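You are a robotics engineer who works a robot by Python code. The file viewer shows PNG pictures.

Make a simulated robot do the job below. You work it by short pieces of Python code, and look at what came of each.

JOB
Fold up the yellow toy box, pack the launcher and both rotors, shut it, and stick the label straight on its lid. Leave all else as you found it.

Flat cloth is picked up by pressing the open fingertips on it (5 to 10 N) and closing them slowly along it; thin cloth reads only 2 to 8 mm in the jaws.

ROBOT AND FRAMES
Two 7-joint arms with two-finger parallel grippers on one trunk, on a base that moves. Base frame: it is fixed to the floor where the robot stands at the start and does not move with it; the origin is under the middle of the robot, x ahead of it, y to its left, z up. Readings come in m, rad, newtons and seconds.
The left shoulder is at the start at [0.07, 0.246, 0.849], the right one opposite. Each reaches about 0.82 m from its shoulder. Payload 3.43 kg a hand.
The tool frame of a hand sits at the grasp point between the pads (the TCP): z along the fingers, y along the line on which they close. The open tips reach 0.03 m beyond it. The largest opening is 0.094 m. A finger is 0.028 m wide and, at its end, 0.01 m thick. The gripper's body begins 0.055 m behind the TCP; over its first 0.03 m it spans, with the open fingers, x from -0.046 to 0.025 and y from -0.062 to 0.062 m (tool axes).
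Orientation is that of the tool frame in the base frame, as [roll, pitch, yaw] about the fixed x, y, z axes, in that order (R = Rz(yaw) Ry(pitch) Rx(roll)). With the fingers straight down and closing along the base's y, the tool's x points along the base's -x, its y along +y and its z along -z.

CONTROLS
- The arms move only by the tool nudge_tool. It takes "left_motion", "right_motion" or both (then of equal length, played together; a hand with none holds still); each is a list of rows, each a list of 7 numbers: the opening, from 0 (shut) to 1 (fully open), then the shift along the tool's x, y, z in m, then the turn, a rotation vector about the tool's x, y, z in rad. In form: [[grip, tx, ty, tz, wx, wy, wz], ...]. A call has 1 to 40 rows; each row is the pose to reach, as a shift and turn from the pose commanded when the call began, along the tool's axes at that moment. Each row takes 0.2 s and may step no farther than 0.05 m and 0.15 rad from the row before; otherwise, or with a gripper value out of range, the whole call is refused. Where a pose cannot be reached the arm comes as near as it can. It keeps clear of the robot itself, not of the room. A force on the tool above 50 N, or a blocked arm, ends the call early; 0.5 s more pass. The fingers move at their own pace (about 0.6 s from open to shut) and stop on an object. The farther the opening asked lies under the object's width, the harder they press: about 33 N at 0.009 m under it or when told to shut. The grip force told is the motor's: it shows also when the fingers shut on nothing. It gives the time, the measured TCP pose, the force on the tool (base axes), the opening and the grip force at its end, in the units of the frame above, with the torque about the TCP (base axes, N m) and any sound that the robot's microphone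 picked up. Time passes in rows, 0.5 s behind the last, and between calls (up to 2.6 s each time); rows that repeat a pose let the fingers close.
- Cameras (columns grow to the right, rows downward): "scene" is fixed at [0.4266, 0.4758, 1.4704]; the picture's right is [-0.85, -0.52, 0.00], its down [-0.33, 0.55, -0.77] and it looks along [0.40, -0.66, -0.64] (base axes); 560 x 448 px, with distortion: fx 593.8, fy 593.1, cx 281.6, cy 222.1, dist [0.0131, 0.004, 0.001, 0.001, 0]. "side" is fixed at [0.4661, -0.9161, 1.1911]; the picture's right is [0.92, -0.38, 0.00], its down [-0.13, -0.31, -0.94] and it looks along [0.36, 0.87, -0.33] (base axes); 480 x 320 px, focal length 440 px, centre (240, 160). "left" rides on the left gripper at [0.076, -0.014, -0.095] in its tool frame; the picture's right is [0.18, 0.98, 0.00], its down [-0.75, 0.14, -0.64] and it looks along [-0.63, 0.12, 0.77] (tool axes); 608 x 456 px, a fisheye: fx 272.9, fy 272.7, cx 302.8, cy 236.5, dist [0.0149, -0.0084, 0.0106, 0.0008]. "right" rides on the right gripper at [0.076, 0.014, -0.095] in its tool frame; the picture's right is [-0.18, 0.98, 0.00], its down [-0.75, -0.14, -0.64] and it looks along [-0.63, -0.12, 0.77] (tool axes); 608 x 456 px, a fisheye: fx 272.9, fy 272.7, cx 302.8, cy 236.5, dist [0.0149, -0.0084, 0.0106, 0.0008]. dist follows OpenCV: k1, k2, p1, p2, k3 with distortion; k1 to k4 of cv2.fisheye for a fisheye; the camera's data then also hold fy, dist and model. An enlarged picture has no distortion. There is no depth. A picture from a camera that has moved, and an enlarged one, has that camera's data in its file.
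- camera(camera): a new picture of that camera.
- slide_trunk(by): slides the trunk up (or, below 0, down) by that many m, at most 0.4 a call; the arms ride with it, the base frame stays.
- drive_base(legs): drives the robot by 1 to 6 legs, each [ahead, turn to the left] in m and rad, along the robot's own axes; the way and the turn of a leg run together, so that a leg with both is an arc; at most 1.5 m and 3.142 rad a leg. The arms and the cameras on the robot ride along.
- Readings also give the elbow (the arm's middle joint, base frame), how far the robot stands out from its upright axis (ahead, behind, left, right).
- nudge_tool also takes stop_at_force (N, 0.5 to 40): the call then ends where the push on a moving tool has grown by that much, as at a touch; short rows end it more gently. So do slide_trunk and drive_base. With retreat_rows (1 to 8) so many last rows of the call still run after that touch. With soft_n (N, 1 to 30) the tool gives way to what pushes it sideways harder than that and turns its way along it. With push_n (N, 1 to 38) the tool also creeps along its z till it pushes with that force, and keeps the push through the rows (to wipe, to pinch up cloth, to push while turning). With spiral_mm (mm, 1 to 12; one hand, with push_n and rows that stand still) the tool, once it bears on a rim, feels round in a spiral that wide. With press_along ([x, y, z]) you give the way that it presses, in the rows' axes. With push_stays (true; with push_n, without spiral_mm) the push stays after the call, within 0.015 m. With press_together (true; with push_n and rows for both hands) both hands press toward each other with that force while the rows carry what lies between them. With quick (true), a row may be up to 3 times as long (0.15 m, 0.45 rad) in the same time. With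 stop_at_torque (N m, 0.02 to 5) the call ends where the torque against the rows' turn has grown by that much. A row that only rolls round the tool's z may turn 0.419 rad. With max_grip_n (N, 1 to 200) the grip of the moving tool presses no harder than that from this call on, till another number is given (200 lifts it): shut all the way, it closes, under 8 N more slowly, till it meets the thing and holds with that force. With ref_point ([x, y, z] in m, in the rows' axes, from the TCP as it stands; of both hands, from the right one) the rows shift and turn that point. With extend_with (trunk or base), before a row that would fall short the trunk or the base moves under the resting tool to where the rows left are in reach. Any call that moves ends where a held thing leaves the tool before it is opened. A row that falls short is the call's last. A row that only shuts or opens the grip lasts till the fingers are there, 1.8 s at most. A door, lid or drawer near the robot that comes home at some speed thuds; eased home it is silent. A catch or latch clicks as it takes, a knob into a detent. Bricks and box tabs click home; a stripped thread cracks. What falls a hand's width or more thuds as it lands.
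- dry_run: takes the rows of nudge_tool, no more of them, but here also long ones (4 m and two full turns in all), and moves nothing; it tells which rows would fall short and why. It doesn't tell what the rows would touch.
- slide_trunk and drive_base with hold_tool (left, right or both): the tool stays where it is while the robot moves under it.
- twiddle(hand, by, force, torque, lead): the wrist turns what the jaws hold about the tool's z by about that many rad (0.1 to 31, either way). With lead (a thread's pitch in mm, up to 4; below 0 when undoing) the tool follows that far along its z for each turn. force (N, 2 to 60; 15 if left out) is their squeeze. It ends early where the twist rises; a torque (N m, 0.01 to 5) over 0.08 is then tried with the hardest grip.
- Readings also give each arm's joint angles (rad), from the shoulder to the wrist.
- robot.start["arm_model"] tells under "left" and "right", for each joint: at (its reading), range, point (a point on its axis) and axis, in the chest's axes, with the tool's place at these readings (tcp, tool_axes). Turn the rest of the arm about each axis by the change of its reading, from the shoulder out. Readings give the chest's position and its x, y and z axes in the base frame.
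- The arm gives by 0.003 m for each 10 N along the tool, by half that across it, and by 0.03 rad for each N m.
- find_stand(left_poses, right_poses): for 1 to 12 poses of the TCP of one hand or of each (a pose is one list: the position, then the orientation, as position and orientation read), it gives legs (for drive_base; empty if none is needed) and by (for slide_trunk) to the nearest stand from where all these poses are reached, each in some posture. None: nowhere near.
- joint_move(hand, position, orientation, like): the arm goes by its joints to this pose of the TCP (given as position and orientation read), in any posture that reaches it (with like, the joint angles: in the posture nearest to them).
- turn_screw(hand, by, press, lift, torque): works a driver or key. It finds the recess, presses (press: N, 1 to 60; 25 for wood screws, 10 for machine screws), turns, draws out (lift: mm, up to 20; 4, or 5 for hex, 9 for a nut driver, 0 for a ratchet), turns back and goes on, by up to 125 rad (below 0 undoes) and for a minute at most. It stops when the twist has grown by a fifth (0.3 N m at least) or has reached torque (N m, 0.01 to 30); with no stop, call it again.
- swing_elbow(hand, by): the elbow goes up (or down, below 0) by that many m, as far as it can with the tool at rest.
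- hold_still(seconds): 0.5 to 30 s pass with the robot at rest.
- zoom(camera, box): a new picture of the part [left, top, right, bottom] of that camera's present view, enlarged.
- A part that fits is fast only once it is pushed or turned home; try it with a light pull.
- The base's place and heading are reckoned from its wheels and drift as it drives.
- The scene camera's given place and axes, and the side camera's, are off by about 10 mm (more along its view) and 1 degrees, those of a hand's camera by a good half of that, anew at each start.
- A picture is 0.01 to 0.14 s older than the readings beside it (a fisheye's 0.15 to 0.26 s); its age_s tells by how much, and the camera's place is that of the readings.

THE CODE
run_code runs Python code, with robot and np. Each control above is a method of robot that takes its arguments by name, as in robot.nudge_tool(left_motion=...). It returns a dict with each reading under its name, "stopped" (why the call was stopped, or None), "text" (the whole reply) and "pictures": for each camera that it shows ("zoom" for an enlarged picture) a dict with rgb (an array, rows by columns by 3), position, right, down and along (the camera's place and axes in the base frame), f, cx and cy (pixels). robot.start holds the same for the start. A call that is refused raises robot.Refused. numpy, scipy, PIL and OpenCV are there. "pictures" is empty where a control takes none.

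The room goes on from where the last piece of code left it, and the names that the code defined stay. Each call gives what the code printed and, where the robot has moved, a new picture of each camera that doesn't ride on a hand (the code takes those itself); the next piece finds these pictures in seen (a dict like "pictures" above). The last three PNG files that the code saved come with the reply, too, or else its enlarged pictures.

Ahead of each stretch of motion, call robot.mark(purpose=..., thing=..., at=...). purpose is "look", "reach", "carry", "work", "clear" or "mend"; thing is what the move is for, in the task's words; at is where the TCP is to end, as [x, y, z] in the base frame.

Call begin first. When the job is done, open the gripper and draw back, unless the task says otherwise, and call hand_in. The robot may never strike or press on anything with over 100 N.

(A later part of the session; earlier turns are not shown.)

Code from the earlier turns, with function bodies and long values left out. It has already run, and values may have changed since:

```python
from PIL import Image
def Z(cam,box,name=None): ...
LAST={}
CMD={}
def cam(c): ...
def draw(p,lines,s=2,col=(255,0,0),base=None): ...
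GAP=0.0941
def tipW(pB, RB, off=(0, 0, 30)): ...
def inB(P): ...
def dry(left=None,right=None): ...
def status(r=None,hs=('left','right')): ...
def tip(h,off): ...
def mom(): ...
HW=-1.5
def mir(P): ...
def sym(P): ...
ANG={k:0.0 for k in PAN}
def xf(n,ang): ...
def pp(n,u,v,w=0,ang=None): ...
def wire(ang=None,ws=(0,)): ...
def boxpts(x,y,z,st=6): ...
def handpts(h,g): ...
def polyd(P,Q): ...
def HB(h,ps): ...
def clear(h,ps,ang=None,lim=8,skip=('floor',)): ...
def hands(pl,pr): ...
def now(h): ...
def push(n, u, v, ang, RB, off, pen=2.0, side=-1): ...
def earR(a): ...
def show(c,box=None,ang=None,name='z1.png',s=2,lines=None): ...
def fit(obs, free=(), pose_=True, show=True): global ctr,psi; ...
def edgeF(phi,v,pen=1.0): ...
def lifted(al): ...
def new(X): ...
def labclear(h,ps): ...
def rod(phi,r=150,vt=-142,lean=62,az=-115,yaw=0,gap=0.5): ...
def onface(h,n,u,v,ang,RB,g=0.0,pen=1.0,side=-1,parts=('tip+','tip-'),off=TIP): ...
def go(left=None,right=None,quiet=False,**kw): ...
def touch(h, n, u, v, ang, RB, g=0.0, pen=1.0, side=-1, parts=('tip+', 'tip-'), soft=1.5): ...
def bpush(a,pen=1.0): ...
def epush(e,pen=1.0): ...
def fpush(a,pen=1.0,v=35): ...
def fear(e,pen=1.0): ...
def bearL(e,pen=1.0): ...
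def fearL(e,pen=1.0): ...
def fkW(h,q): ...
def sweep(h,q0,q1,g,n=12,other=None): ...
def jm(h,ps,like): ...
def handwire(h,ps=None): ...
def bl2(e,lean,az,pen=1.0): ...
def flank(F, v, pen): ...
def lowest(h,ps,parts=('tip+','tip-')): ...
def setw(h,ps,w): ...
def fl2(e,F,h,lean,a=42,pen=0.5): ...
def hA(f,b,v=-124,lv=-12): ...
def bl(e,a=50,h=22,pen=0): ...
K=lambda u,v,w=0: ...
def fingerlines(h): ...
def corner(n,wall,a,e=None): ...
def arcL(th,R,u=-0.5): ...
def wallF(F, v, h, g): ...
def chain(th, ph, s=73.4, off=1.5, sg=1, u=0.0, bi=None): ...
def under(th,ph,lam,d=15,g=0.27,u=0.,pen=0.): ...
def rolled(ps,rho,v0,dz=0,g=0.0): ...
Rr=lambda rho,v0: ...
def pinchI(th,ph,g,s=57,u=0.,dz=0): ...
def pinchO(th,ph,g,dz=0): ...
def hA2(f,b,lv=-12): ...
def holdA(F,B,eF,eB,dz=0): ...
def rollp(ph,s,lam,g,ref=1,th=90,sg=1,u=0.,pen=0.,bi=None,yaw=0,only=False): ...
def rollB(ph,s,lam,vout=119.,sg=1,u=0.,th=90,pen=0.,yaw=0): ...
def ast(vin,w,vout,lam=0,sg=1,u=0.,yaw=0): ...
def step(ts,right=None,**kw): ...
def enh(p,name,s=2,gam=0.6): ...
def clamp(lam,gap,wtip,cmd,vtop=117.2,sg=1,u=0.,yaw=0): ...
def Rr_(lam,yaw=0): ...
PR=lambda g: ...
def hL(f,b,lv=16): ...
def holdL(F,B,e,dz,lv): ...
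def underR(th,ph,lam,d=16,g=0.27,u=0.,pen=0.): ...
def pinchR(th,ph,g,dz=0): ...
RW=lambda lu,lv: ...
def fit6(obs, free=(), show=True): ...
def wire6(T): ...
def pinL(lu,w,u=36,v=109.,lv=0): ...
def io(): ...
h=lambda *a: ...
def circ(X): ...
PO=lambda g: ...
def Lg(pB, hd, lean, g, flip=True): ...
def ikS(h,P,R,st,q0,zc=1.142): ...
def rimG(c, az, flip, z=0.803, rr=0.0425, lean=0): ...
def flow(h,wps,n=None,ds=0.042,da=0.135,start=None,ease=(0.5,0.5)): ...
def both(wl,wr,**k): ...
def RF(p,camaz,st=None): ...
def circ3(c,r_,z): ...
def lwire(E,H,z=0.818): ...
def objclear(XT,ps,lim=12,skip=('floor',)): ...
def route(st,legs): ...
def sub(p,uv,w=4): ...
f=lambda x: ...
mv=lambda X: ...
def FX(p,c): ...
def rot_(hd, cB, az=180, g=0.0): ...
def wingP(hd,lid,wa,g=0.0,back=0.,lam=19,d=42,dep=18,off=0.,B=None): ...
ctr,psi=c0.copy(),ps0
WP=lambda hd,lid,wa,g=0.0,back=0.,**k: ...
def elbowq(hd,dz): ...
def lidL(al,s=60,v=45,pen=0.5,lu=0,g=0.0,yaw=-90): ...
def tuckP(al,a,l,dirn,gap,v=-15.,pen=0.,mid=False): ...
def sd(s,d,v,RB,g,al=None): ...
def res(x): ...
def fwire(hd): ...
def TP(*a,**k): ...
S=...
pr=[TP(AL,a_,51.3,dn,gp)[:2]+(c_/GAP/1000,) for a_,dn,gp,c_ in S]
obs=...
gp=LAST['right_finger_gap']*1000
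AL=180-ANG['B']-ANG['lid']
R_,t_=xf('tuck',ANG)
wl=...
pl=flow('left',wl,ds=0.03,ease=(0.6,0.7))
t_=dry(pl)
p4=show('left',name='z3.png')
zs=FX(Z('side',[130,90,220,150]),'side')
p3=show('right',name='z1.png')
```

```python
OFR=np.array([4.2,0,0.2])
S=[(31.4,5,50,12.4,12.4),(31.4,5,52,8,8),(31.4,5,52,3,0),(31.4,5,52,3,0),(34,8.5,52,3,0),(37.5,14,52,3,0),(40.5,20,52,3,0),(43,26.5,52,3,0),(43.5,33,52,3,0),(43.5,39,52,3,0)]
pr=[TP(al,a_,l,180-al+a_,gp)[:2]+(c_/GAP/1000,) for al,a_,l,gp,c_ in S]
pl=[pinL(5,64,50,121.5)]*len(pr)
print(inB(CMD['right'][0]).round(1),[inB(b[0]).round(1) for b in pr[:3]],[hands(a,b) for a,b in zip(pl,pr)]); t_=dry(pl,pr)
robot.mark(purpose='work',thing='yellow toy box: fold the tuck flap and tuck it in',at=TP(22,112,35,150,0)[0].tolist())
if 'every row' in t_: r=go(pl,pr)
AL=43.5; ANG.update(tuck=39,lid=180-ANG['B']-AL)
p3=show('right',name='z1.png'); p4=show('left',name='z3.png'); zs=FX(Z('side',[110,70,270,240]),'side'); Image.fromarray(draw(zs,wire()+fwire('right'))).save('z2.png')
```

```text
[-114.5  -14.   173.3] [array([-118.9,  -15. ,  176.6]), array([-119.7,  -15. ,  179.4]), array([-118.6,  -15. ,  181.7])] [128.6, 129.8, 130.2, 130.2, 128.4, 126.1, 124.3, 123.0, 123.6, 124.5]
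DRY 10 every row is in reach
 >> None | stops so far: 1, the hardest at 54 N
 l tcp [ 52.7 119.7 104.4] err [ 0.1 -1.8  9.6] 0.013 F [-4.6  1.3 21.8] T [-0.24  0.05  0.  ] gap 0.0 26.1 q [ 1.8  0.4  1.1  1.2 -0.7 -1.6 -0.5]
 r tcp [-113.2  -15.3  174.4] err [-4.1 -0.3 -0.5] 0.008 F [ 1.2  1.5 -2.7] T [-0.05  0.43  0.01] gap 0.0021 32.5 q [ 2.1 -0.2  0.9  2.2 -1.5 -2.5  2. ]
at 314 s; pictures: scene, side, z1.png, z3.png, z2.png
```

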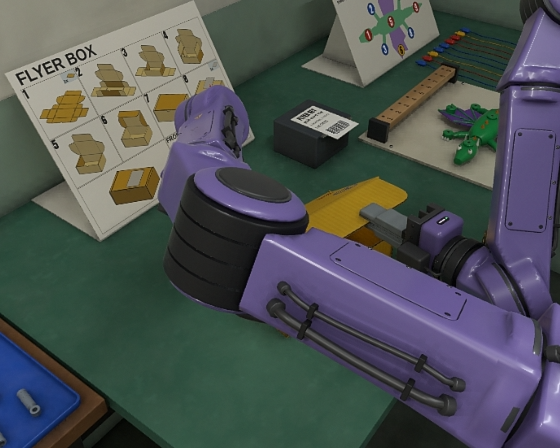

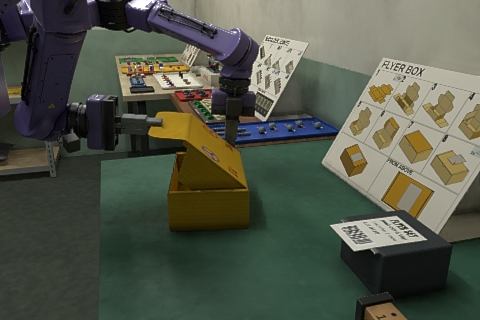

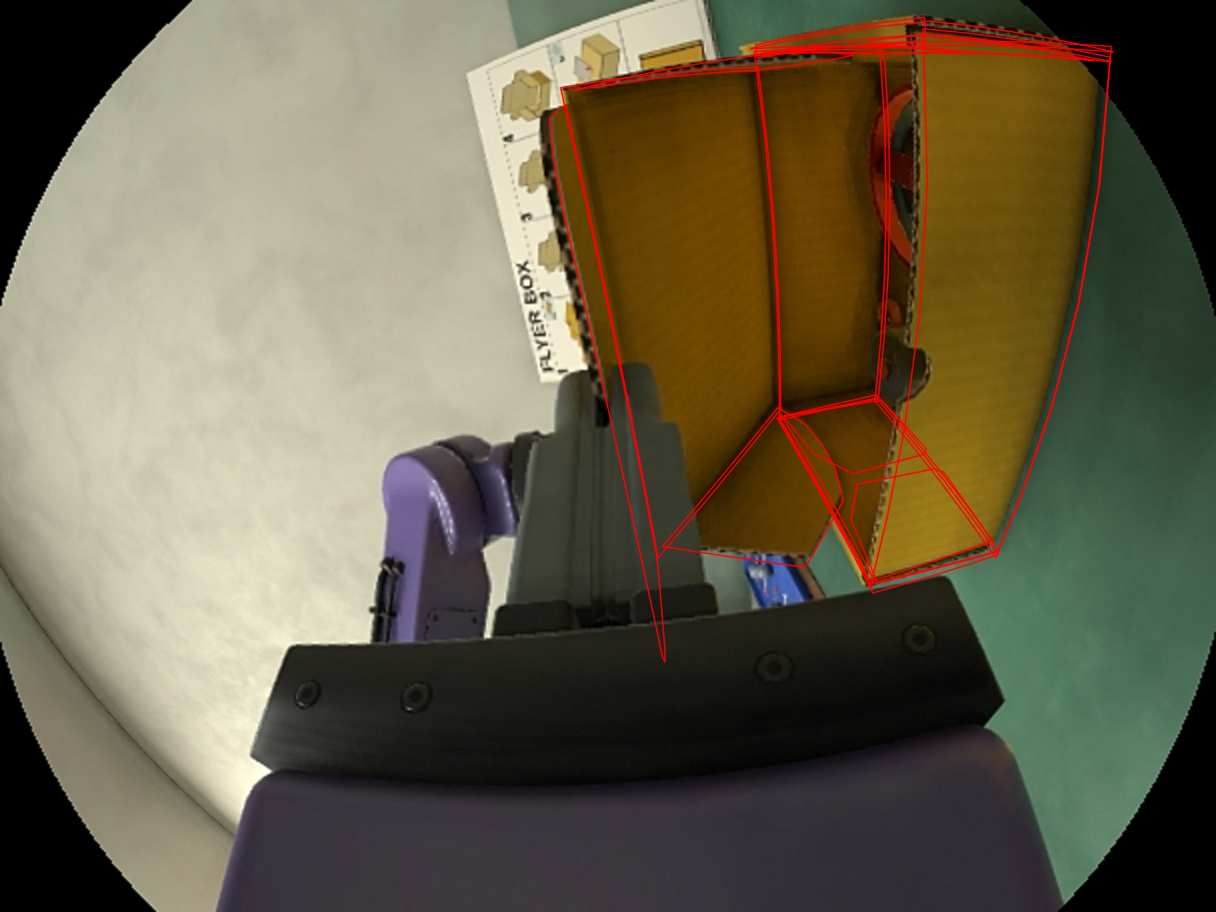

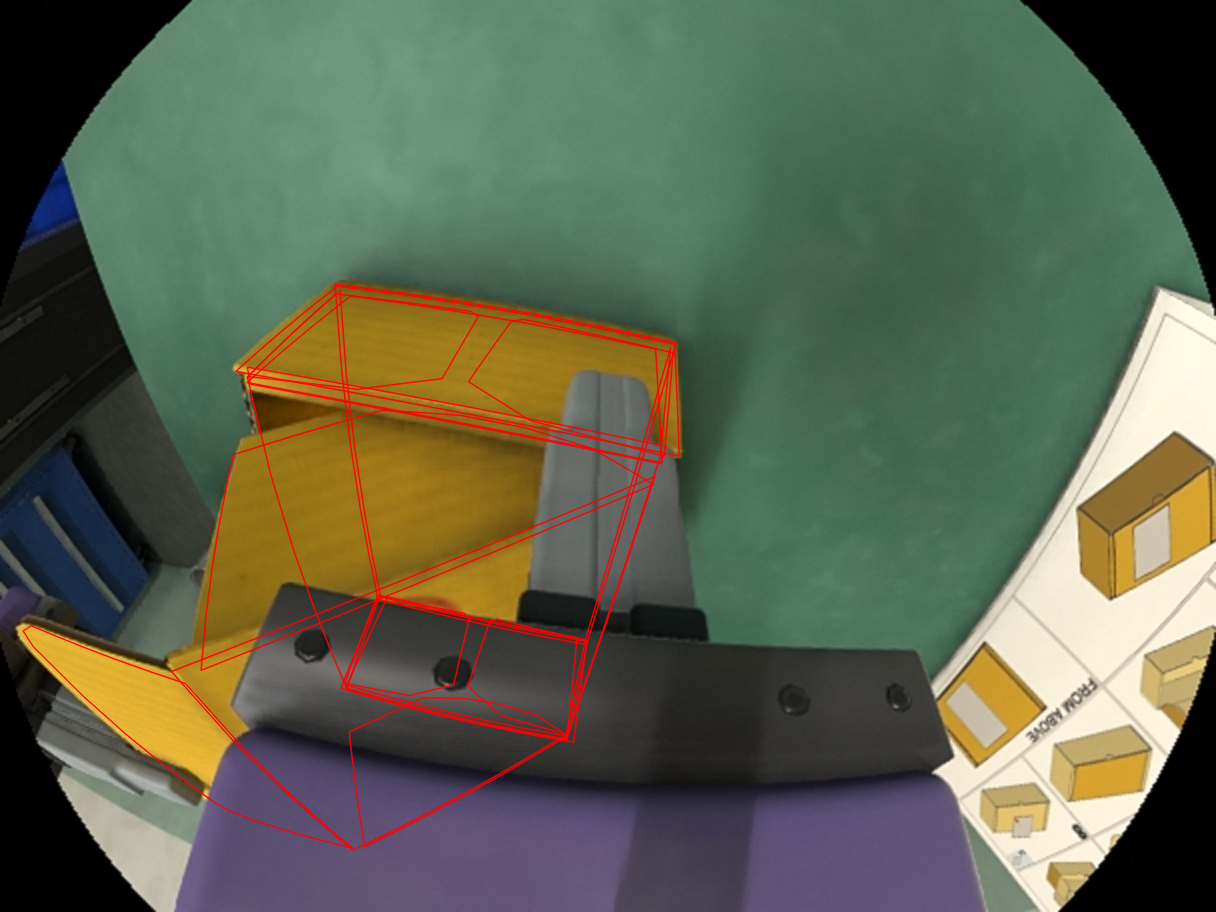

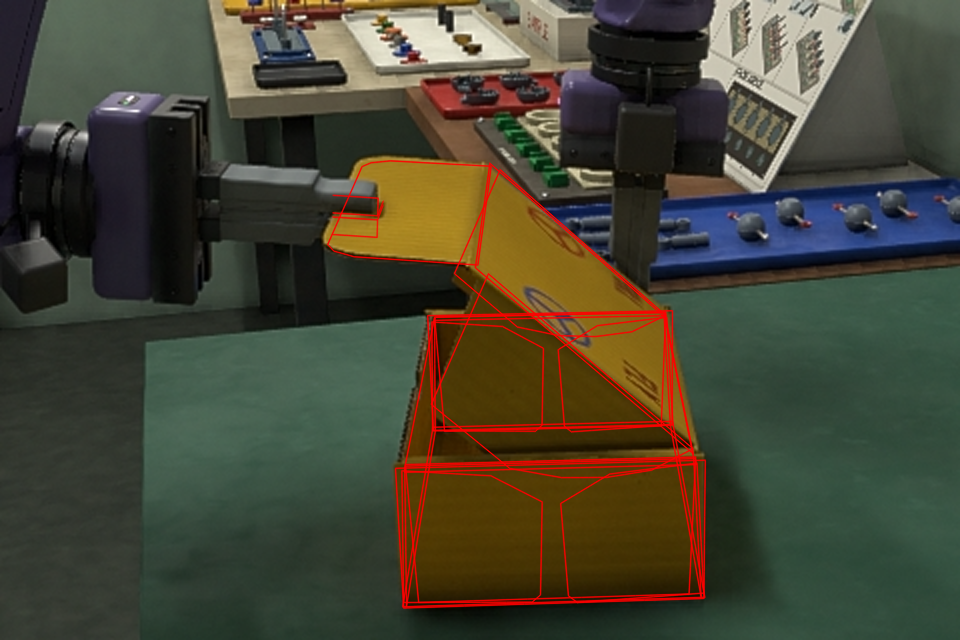

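```python
OFR=np.array([4.8,0,0.]); AL=43.5
S=[(44,173,5.5,0),(52,169.5,9,0),(60,166,12,6.5),(67,163,14.4,10),(74,161,16.5,13.5),(81,159,20,17),(88,158,24,21),(95,157,24,24.5),(102,155,24,24.5),(107,151,24,24.5),(110,146,24,24.5)]
prA=[TP(AL,a_,52,dn,gp)[:2]+(c_/GAP/1000,) for a_,dn,gp,c_ in S]
S=[(17,24.5),(9,17),(1,9),(0,0)]
prB=[TP(AL,110,52,146,gp)[:2]+(c_/GAP/1000,) for gp,c_ in S]
t_=dry(None,prA+prB); print([clear('right',b,{'tuck':110},lim=15,skip=('floor','tuck')) for b in prA[-3:]+prB])
if 'every row' in t_: r=go(None,prA)
ANG.update(tuck=110)
p3=show('right',name='z1.png'); p4=show('left',name='z3.png'); zs=FX(Z('side',[130,95,260,205]),'side'); Image.fromarray(draw(zs,wire()+fwire('right'))).save('z2.png')
```

```text
DRY 15 every row is in reach
[{}, {}, {}, {}, {}, {}, {}]
 >> None | stops so far: 1, the hardest at 54 N
 l tcp [ 52.8 119.4 104.4] err [ 0.2 -2.1  9.6] 0.013 F [-1.9  1.9 20.2] T [-0.21 -0.02  0.  ] gap 0.0 25.9 q [ 1.8  0.4  1.1  1.2 -0.7 -1.6 -0.5]
 r tcp [-84.8 -14.3 130.1] err [-2.9  0.7  1.5] 0.009 F [-1.9 -1.1  2.7] T [-0.05 -0.16 -0.03] gap 0.0249 2.5 q [ 1.9  0.1  1.   2.1 -1.8 -1.9  1.3]
at 317 s; pictures: scene, side, z1.png, z3.png, z2.png
```

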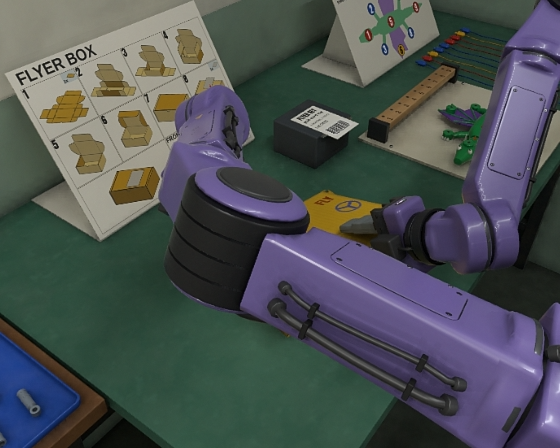

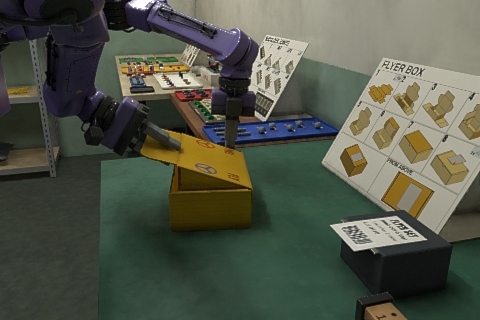

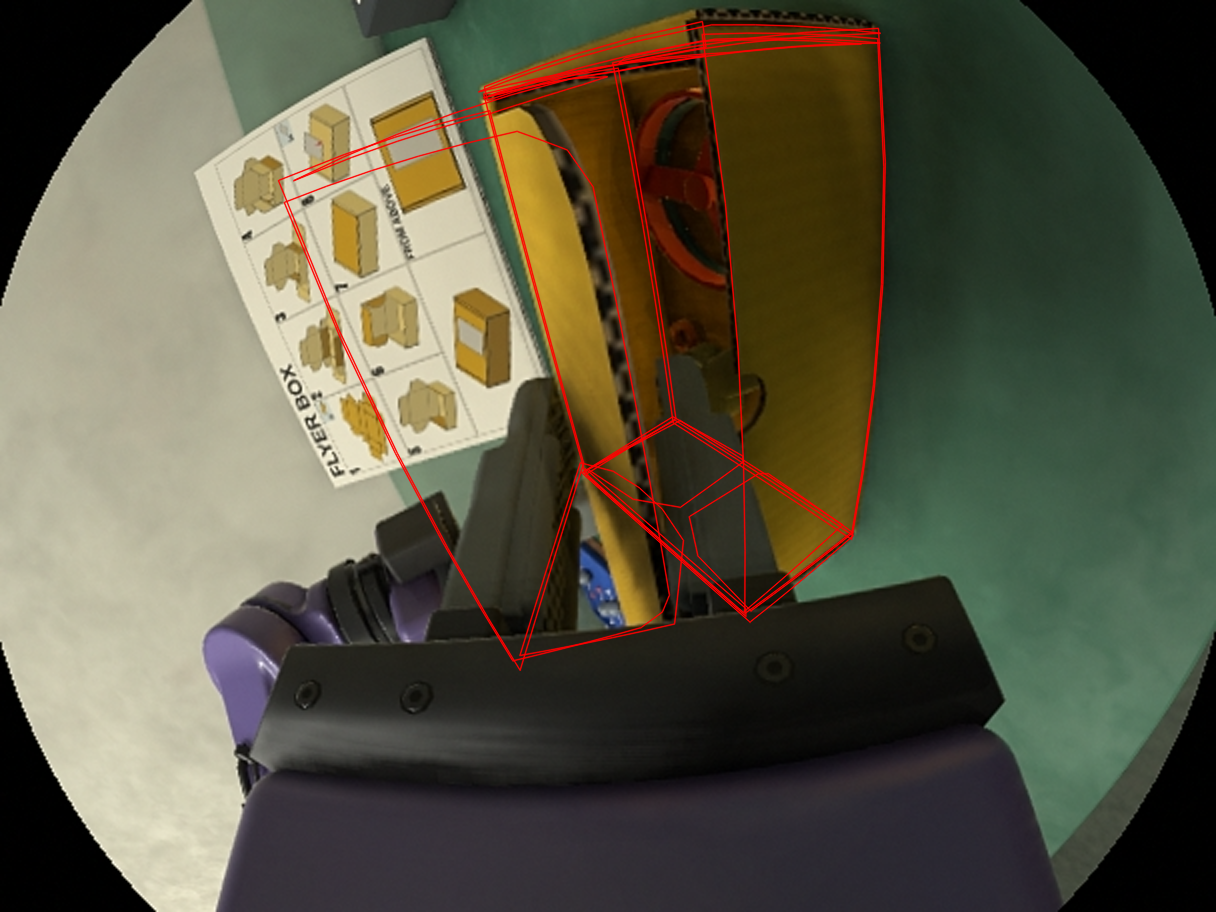

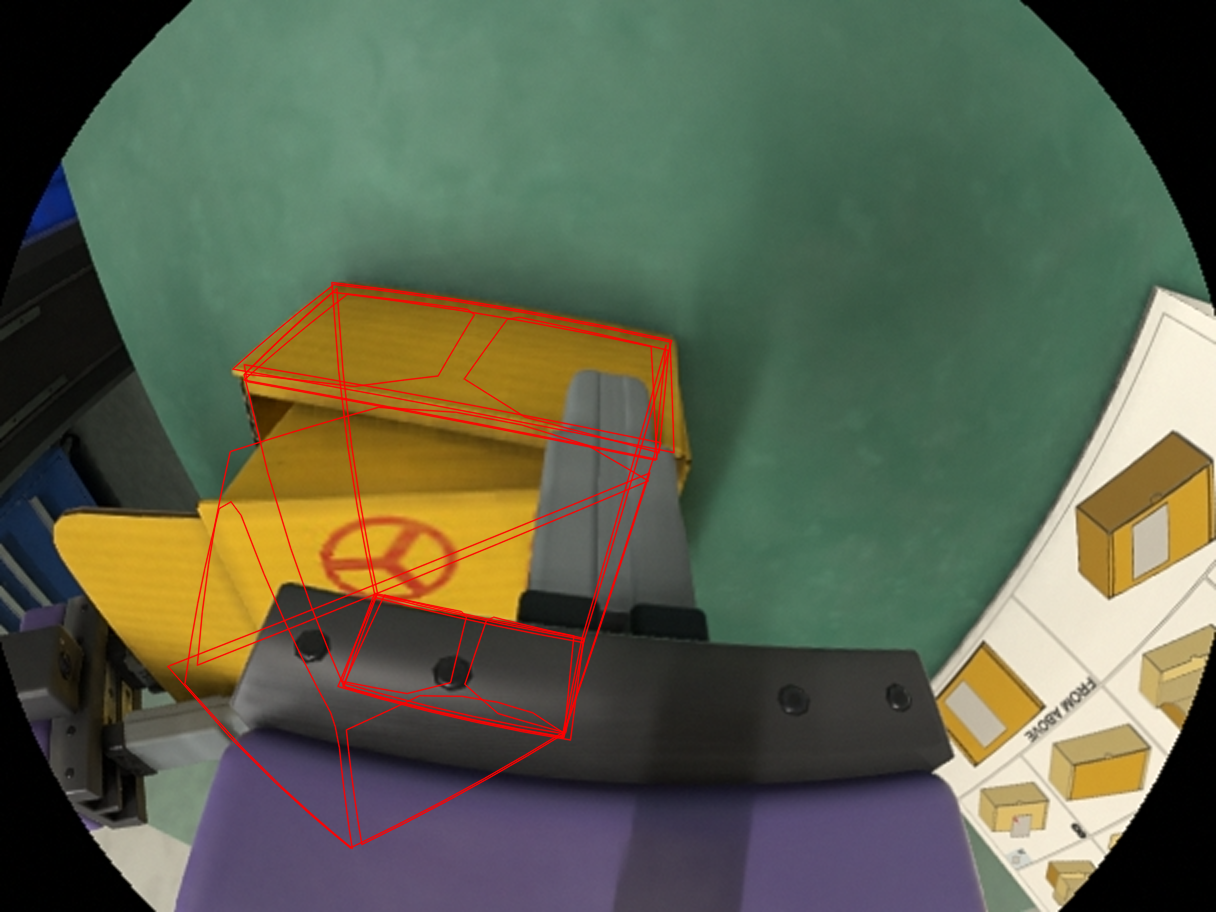

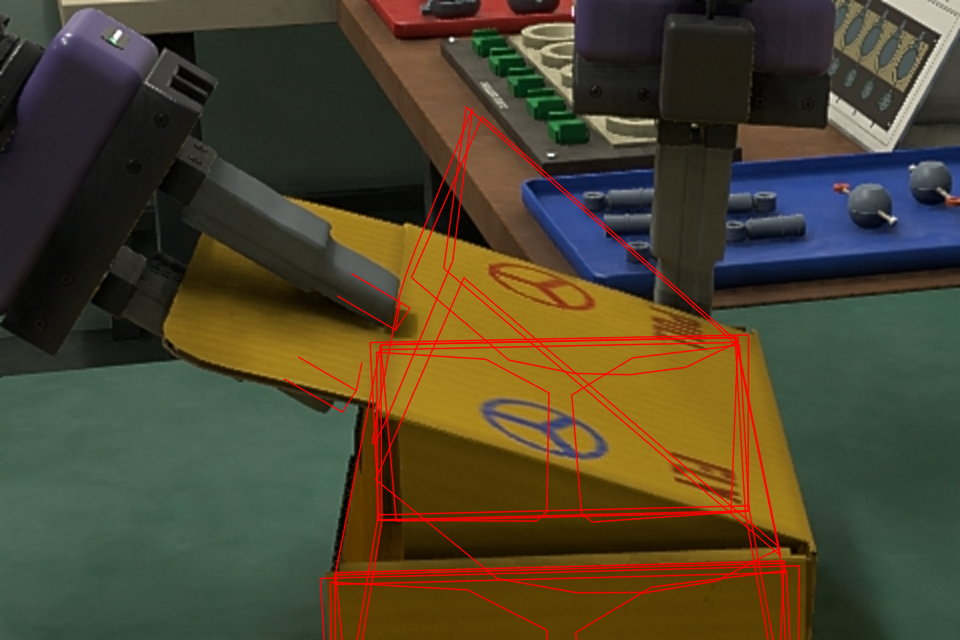

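```python
p2=show('side',[110,100,290,240],name='z2.png',lines=[])
ANG.update(tuck=8,lid=70,B=90)
obs=[(p4,'oL',K(-73,186,-2.5),(234,372)),(p4,'oL',K(-73,113,-3),(334,286)),(p4,'oL',K(73,113,-3),(676,340)),(p4,'oL',K(73,186,-2.5),(688,457)),(p4,'lid',K(286.4,100.5,-2),(199,502)),(p4,'F',K(-146.8,108.7,-1.5),(245,378)),
(zs,'oR',K(73,-186,-2.5),(806,558)),(zs,'oR',K(-73,-186,-2.5),(330,575)),(zs,'lid',K(286.4,100.5,-2.5),(406,224)),(zs,'lid',K(286.4,-100.5,-2.5),(368,403)),(zs,'lid',K(147.6,-100.5,-2),(808,542)),(zs,'lid',K(147.6,100.5,-2),(745,332)),(zs,'tuck',K(357,-76,-2),(165,333)),
(p3,'F',K(-146.8,-108.7,-1.5),(694,22)),(p3,'lid',K(286.4,-100.5,-1.5),(486,98)),(p3,'tuck',K(357,-76,-1.5),(562,155))]
fit(obs,['B','lid','tuck','F']); AL=180-ANG['B']-ANG['lid']; print('alpha',AL,'hinge',pp('lid',147.6,0,-1.5),ctr,np.degrees(psi))
Image.fromarray(draw(p4,wire())).save('z3.png'); Image.fromarray(draw(p2,wire()+fwire('right'))).save('z2.png'); Image.fromarray(draw(p3,wire())).save('z1.png')
R_,t_=xf('tuck',ANG); gp=LAST['right_finger_gap']*1000
print('upper tip on flap',(tip('right',(0,-gp/2,30))-t_)@R_-[286.4,0,0],'lower',(tip('right',(0,gp/2,30))-t_)@R_-[286.4,0,0],LAST['right_elbow'],inB(LAST['right_elbow']))
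```

```text
shift [ 4.7 -5.1  0. ] turn 2.78 {'B': 91.5, 'lid': 68.7, 'tuck': 2.4, 'F': 89.5} res(mm) [  0.4   6.7  -0.8   6.   -3.8  -0.1  -8.5  -3.8  -2.    7.3  -4.6   8.6   9.7   4.4   7.8   6.3  -2.7   4.    8.7   8.2   5.2   3.5   0.4   3.9  -0.1   3.3
  -5.7  -8.5  -3.1 -11.5   4.6  20.6]
alpha 19.799999999999997 hinge [71.3551  0.     72.7745] [ 0.729  -0.1526  0.8028] -16.08570647170947
upper tip on flap [ 0.0785 -6.1672 -5.7553] lower [ 7.0072 -5.5619 18.1537] [0.4885, -0.3607, 1.2235] [-173.4256 -266.6152  420.7   ]
at 317 s; pictures: z3.png, z2.png, z1.png
```

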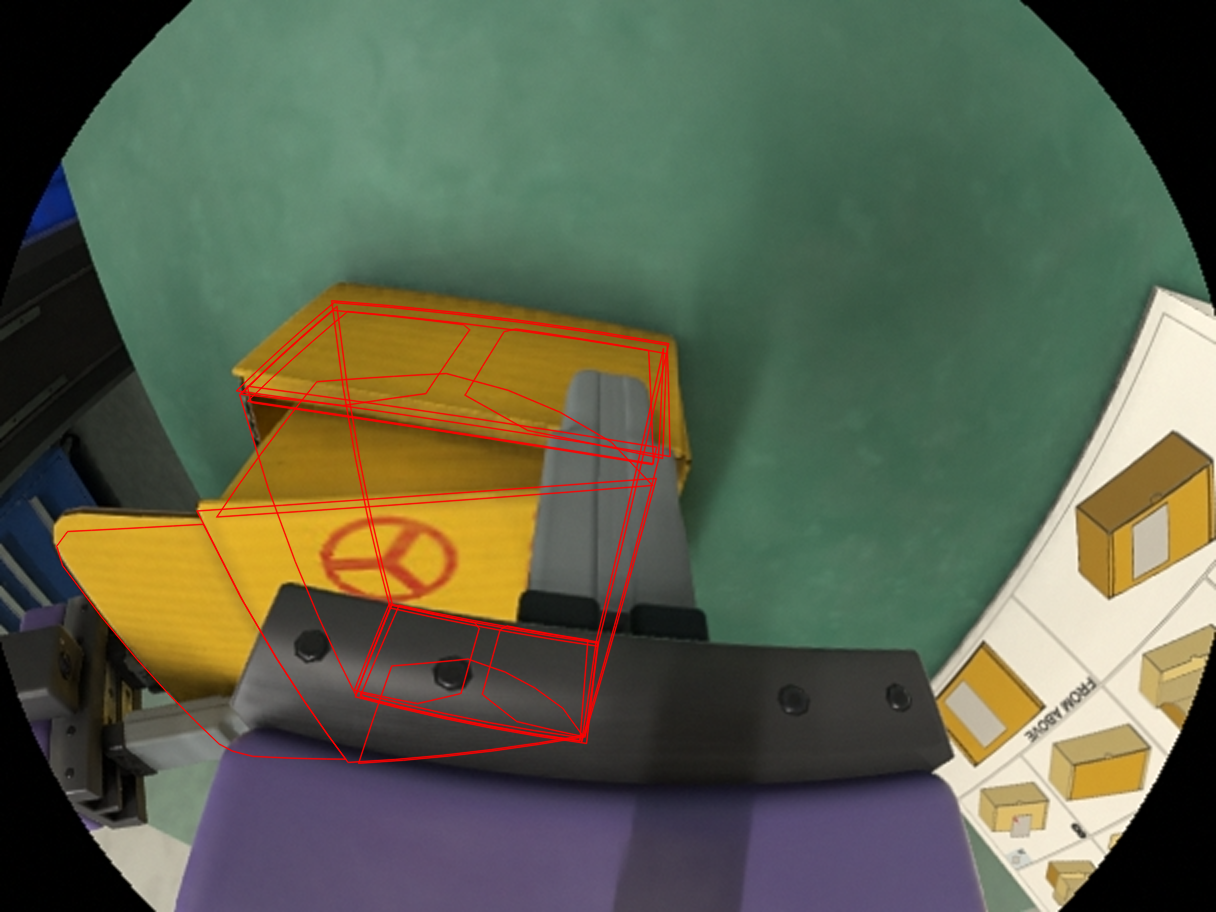

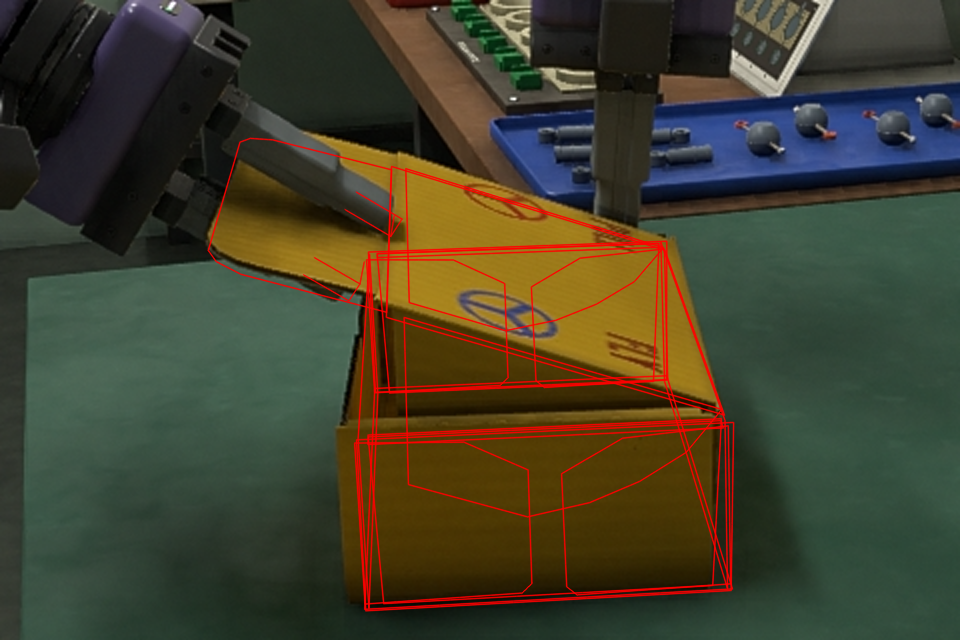

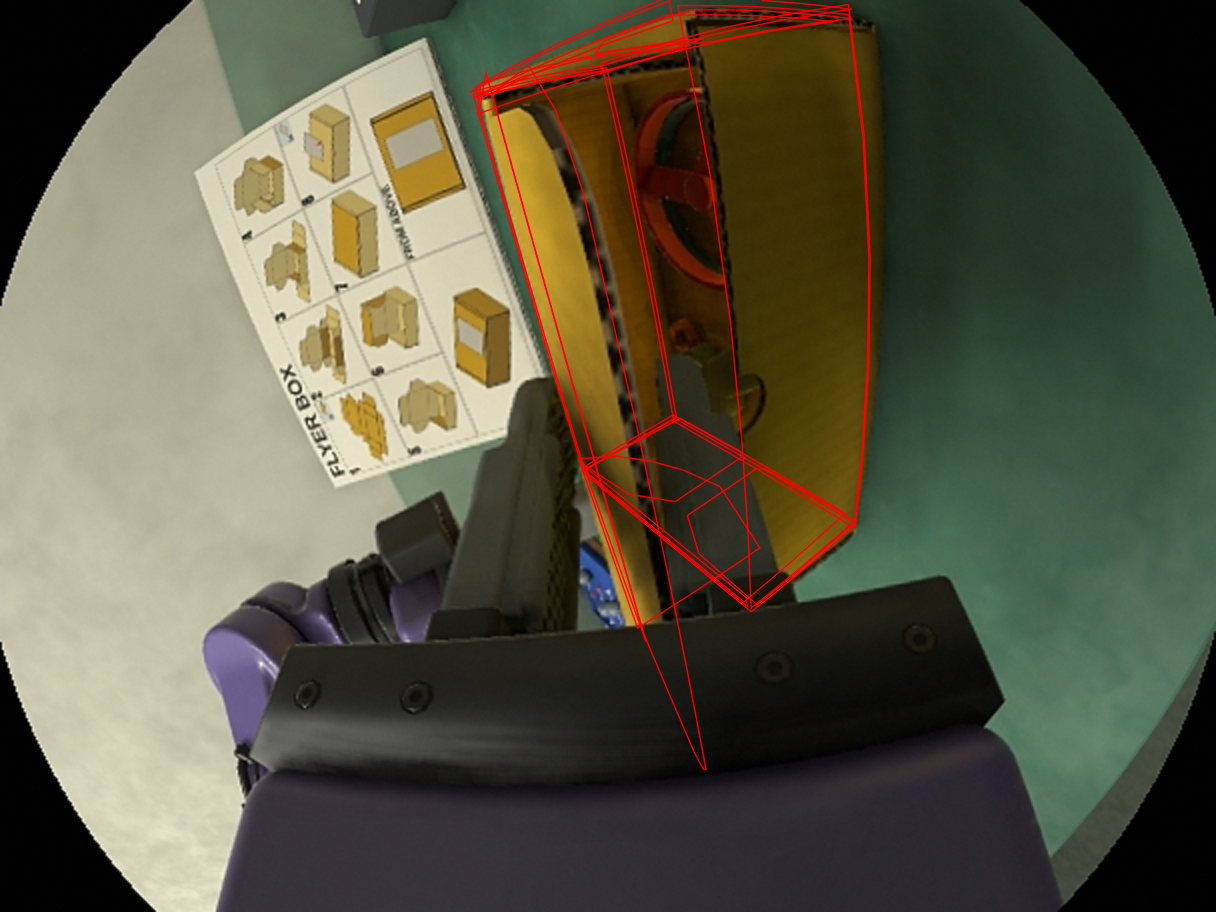

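```python
obs=[(p4,'oL',K(-73,186,-2.5),(234,372)),(p4,'oL',K(-73,113,-3),(334,286)),(p4,'oL',K(73,113,-3),(676,340)),(p4,'lid',K(286.4,100.5,-2),(199,502)),(p4,'F',K(-146.8,108.7,-1.5),(245,378)),
(p2,'oR',K(73,-186,-2.5),(716,418)),(p2,'oR',K(-73,-186,-2.5),(339,427)),(p2,'oR',K(-73,-113,-3),(345,600)),(p2,'oR',K(73,-113,-3),(712,590)),(p2,'lid',K(286.4,100.5,-2.5),(398,153)),(p2,'lid',K(286.4,-100.5,-2.5),(374,293)),(p2,'lid',K(147.6,-100.5,-2),(716,403)),(p2,'lid',K(147.6,100.5,-2),(676,238)),(p2,'tuck',K(357,-76,-2),(208,240)),
(p3,'F',K(-146.8,-108.7,-1.5),(694,22)),(p3,'lid',K(286.4,-100.5,-1.5),(486,98))]
fit(obs,['B','lid','tuck','F']); AL=180-ANG['B']-ANG['lid']; print('alpha',AL,'hinge',pp('lid',147.6,0,-1.5),ctr,np.degrees(psi))
Image.fromarray(draw(p4,wire())).save('z3.png'); Image.fromarray(draw(p2,wire()+fwire('right'))).save('z2.png'); Image.fromarray(draw(p3,wire())).save('z1.png')
R_,t_=xf('tuck',ANG); print('upper tip on flap',(tip('right',(0,-gp/2,30))-t_)@R_-[286.4,0,0],'lower',(tip('right',(0,gp/2,30))-t_)@R_-[286.4,0,0])
```

```text
shift [-2.6  4.1  0. ] turn -2.25 {'B': 89.5, 'lid': 70.0, 'tuck': 4.4, 'F': 92.7} res(mm) [ 0.2 -2.3  0.4 -1.6 -1.3 -1.  -1.5  2.4 -0.1  0.5  0.   3.  -0.3  4.   1.4  2.1  1.   0.6  2.   0.9  2.3  4.3 -0.2  3.1 -1.1  3.4 -1.8 -0.4  0.7  3.1  0.1
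  0.3]
alpha 20.5 hinge [73.9484  0.     72.7972] [ 0.7276 -0.1479  0.8028] -18.336648661696813
upper tip on flap [ -0.3765 -12.4036  -4.1789] lower [  7.1055 -12.3392  19.5703]
at 317 s; pictures: z3.png, z2.png, z1.png
```

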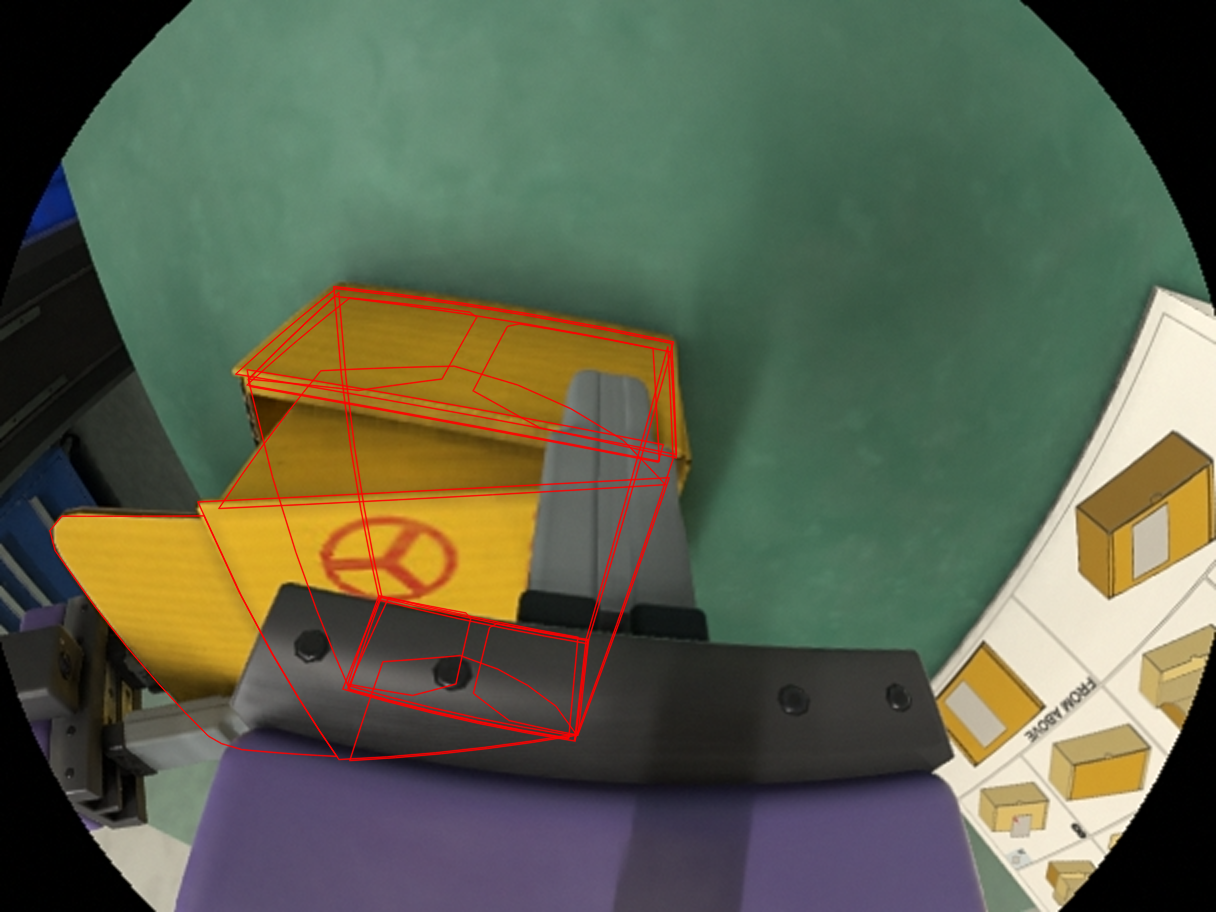

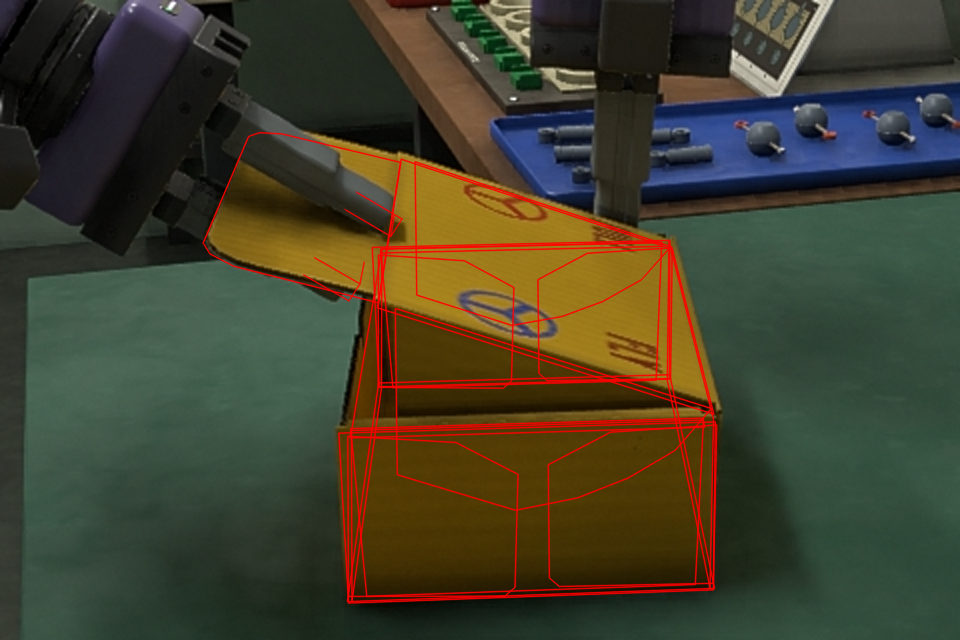

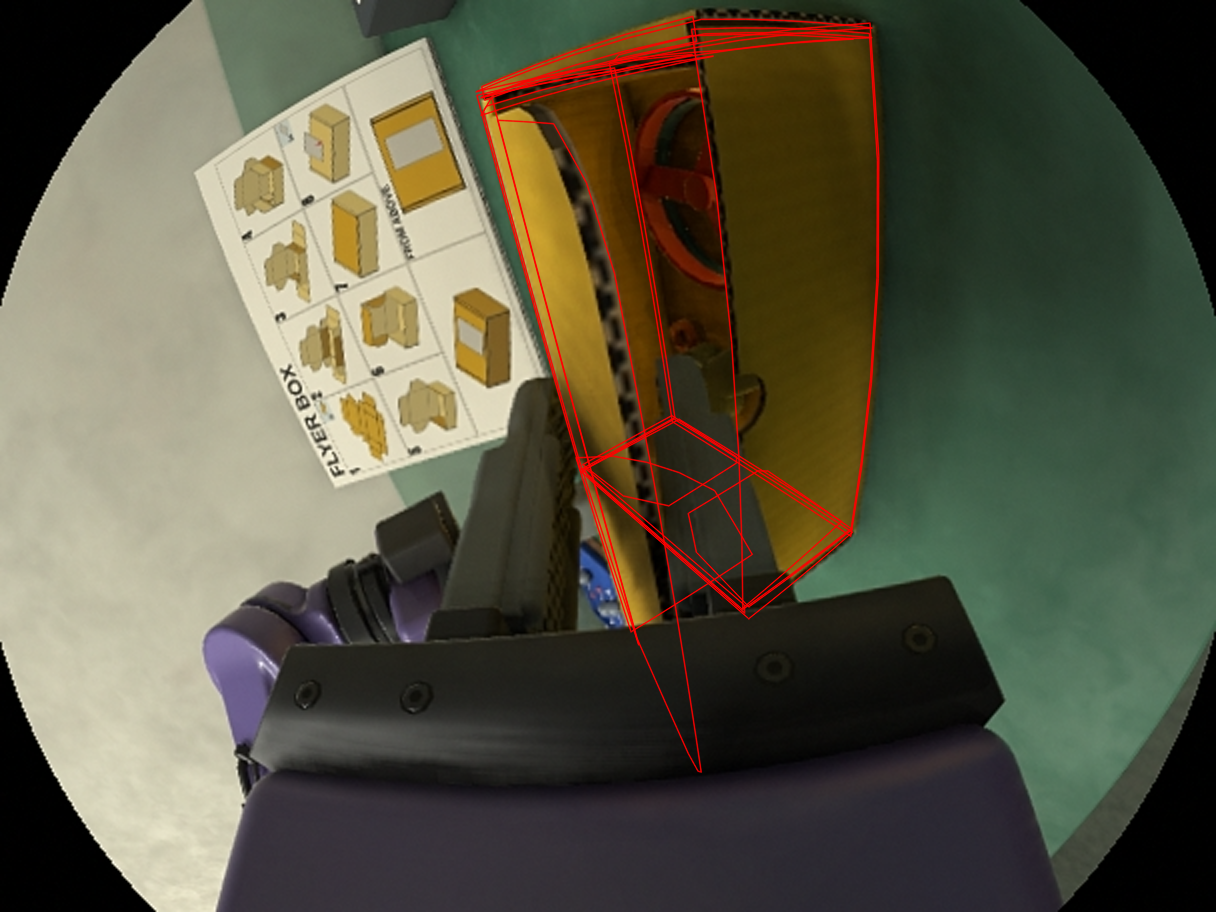

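```python
status()
```

```text
 l tcp [ 52.1 120.1 104.4] err [ 0.2 -2.1  9.6] 0.013 F [-1.9  1.9 20.2] T [-0.21 -0.02  0.  ] gap 0.0 25.9 q [ 1.8  0.4  1.1  1.2 -0.7 -1.6 -0.5]
 r tcp [-86.8 -12.3 130.1] err [-2.9  0.8  1.5] 0.009 F [-1.9 -1.   2.7] T [-0.05 -0.15 -0.03] gap 0.0249 2.5 q [ 1.9  0.1  1.   2.1 -1.8 -1.9  1.3]
at 317 s; pictures: none, as the robot has not moved
```

```python
ps_=cam('scene'); enh(ps_,'a.png',2); pr=cam('right'); enh(pr,'b.png',2); pl=cam('side'); enh(pl,'c.png',2)
```

```text
at 317 s; pictures: a.png, b.png, c.png
```

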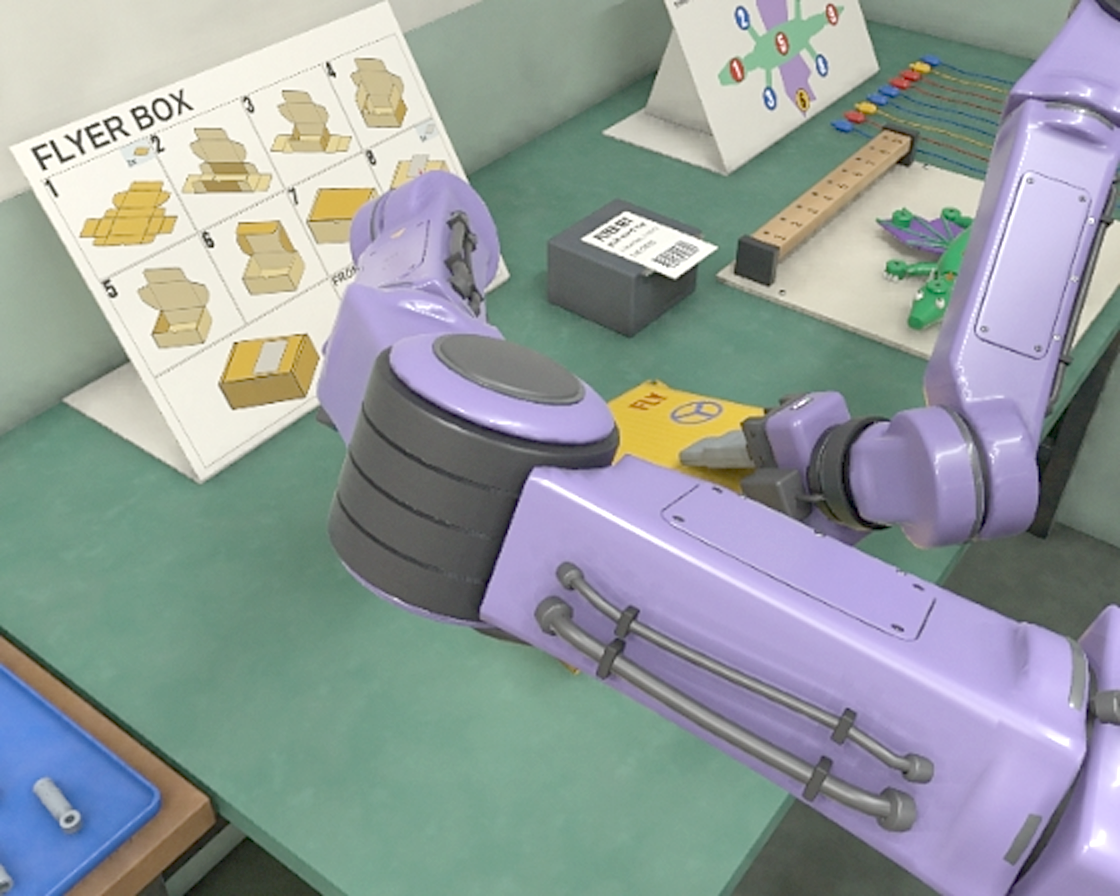

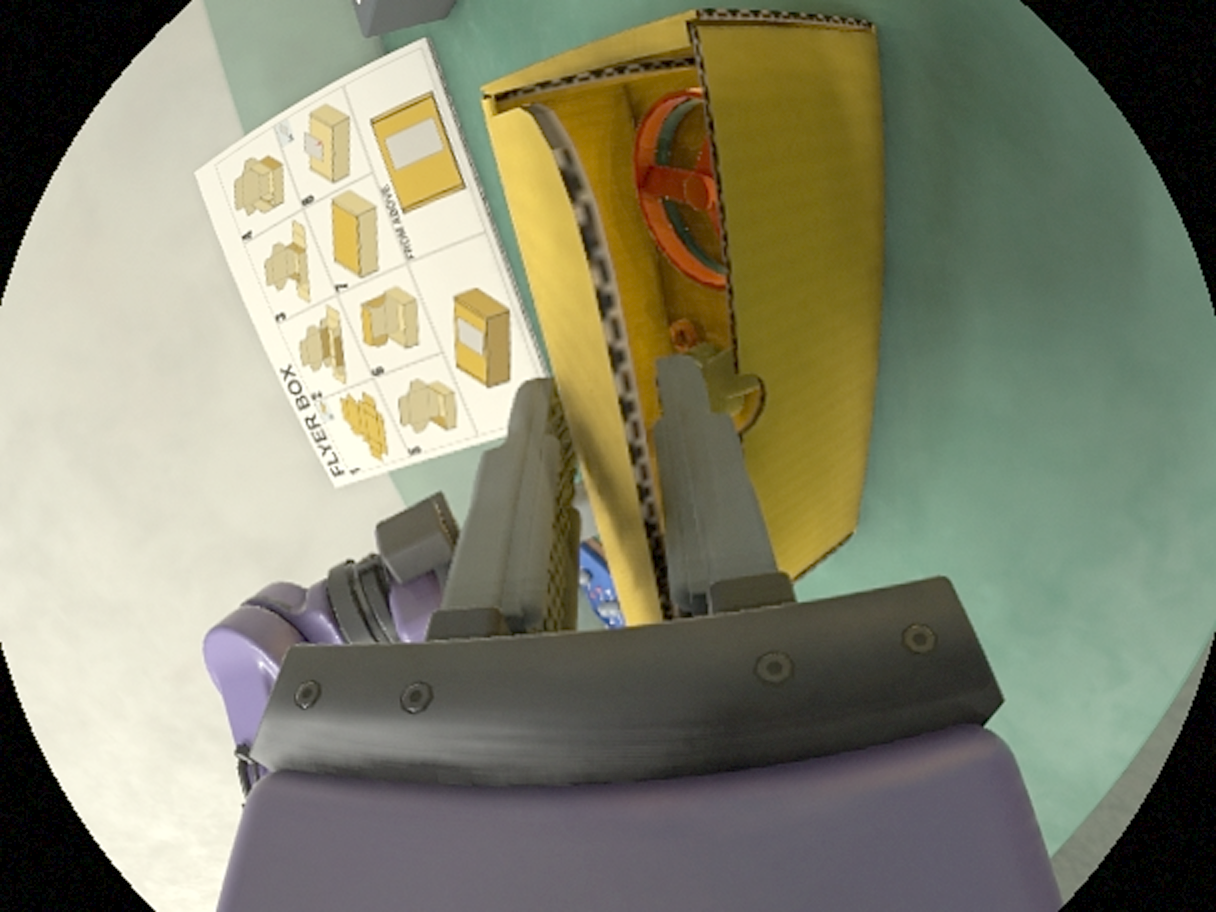

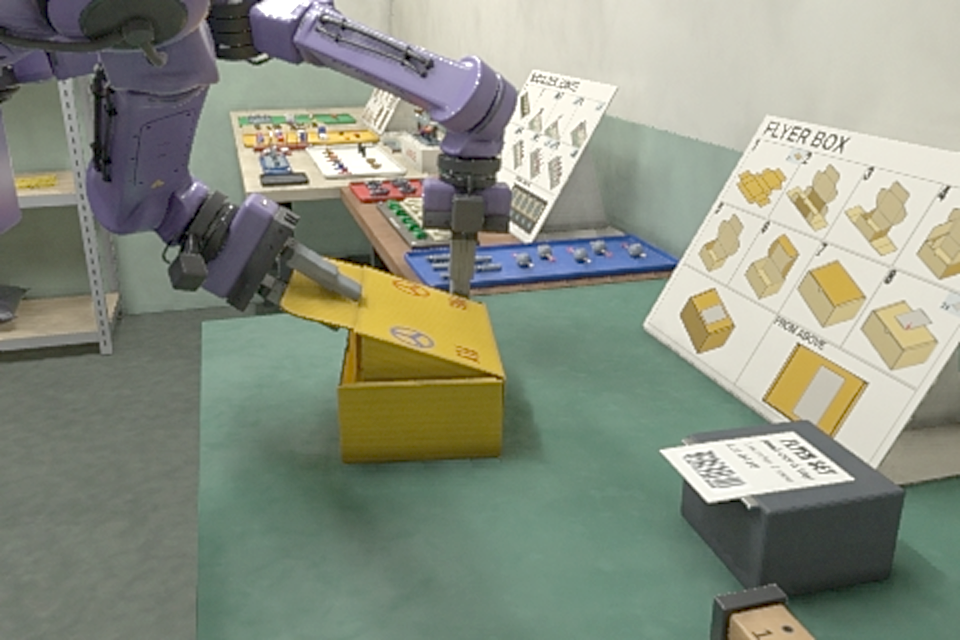

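```python
for j in robot.start['arm_model']['right']['joints'] if isinstance(robot.start['arm_model']['right'],dict) and 'joints' in robot.start['arm_model']['right'] else [robot.start['arm_model']['right']]: print(j)
print([k for k in LAST.keys()]); print(HW, AL, OFR)
for k in LAST:
    if 'elbow' in k: print(k,inB(LAST[k]).round(0))
```

```text
{'at': [2.96008, 0.90303, 0.65712, 1.86523, -0.09442, -2.11342, 1.36153], 'range': [[-1.15192, 2.96706], [-0.40143, 2.56563], [-2.56563, 2.56563], [0.03491, 2.51327], [-2.86234, 2.86234], [-2.86234, 2.86234], [-3.00197, 3.00197]], 'point': [[0.0699, -0.177, 0.0001], [0.0699, -0.2462, 0.0001], [0.0796, -0.3144, 0.053], [0.1279, -0.4623, 0.1862], [0.2237, -0.4182, 0.2211], [0.4047, -0.2841, 0.2525], [0.4048, -0.2842, 0.1975]], 'axis': [[0.0, -1.0, 0.0001], [0.9836, 0.0, -0.1804], [0.1117, -0.7851, 0.6092], [-0.4886, 0.4904, 0.7216], [0.7957, 0.5898, 0.1379], [0.8484, -0.1802, -0.4978], [0.0025, -0.0019, -1.0]], 'slides': [False, False, False, False, False, False, False], 'tcp': [0.4051, -0.2844, 0.0625], 'tool_axes': [[-1.0, -0.0009, -0.0024], [-0.0009, 1.0, -0.0019], [0.0025, -0.0019, -1.0]]}
['stopped', 'time_s', 'left_position', 'left_orientation', 'left_wrist_force', 'left_ft_torque', 'left_finger_gap', 'left_grasp_force', 'left_joint angles', 'left_elbow', 'right_position', 'right_orientation', 'right_wrist_force', 'right_ft_torque', 'right_finger_gap', 'right_grasp_force', 'right_joint angles', 'right_elbow', 'trunk travel left (down, up)', 'robot x, y, heading', 'stands out', 'chest position', 'chest axes', 'arm_model', "left joints allow a turn about the tool's z of", "right joints allow a turn about the tool's z of", 'stopped in row 9 (left hand)', 'left_mean force', 'right_mean force', 'stopped in row 3 (right hand)', 'stops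 so far', 'stopped in row 17 (left hand)', 'heard']
-1.5 20.5 [4.8 0.  0. ]
left_elbow [-202.  301.  381.]
right_elbow [-160. -277.  421.]
at 317 s; pictures: none, as the robot has not moved
```

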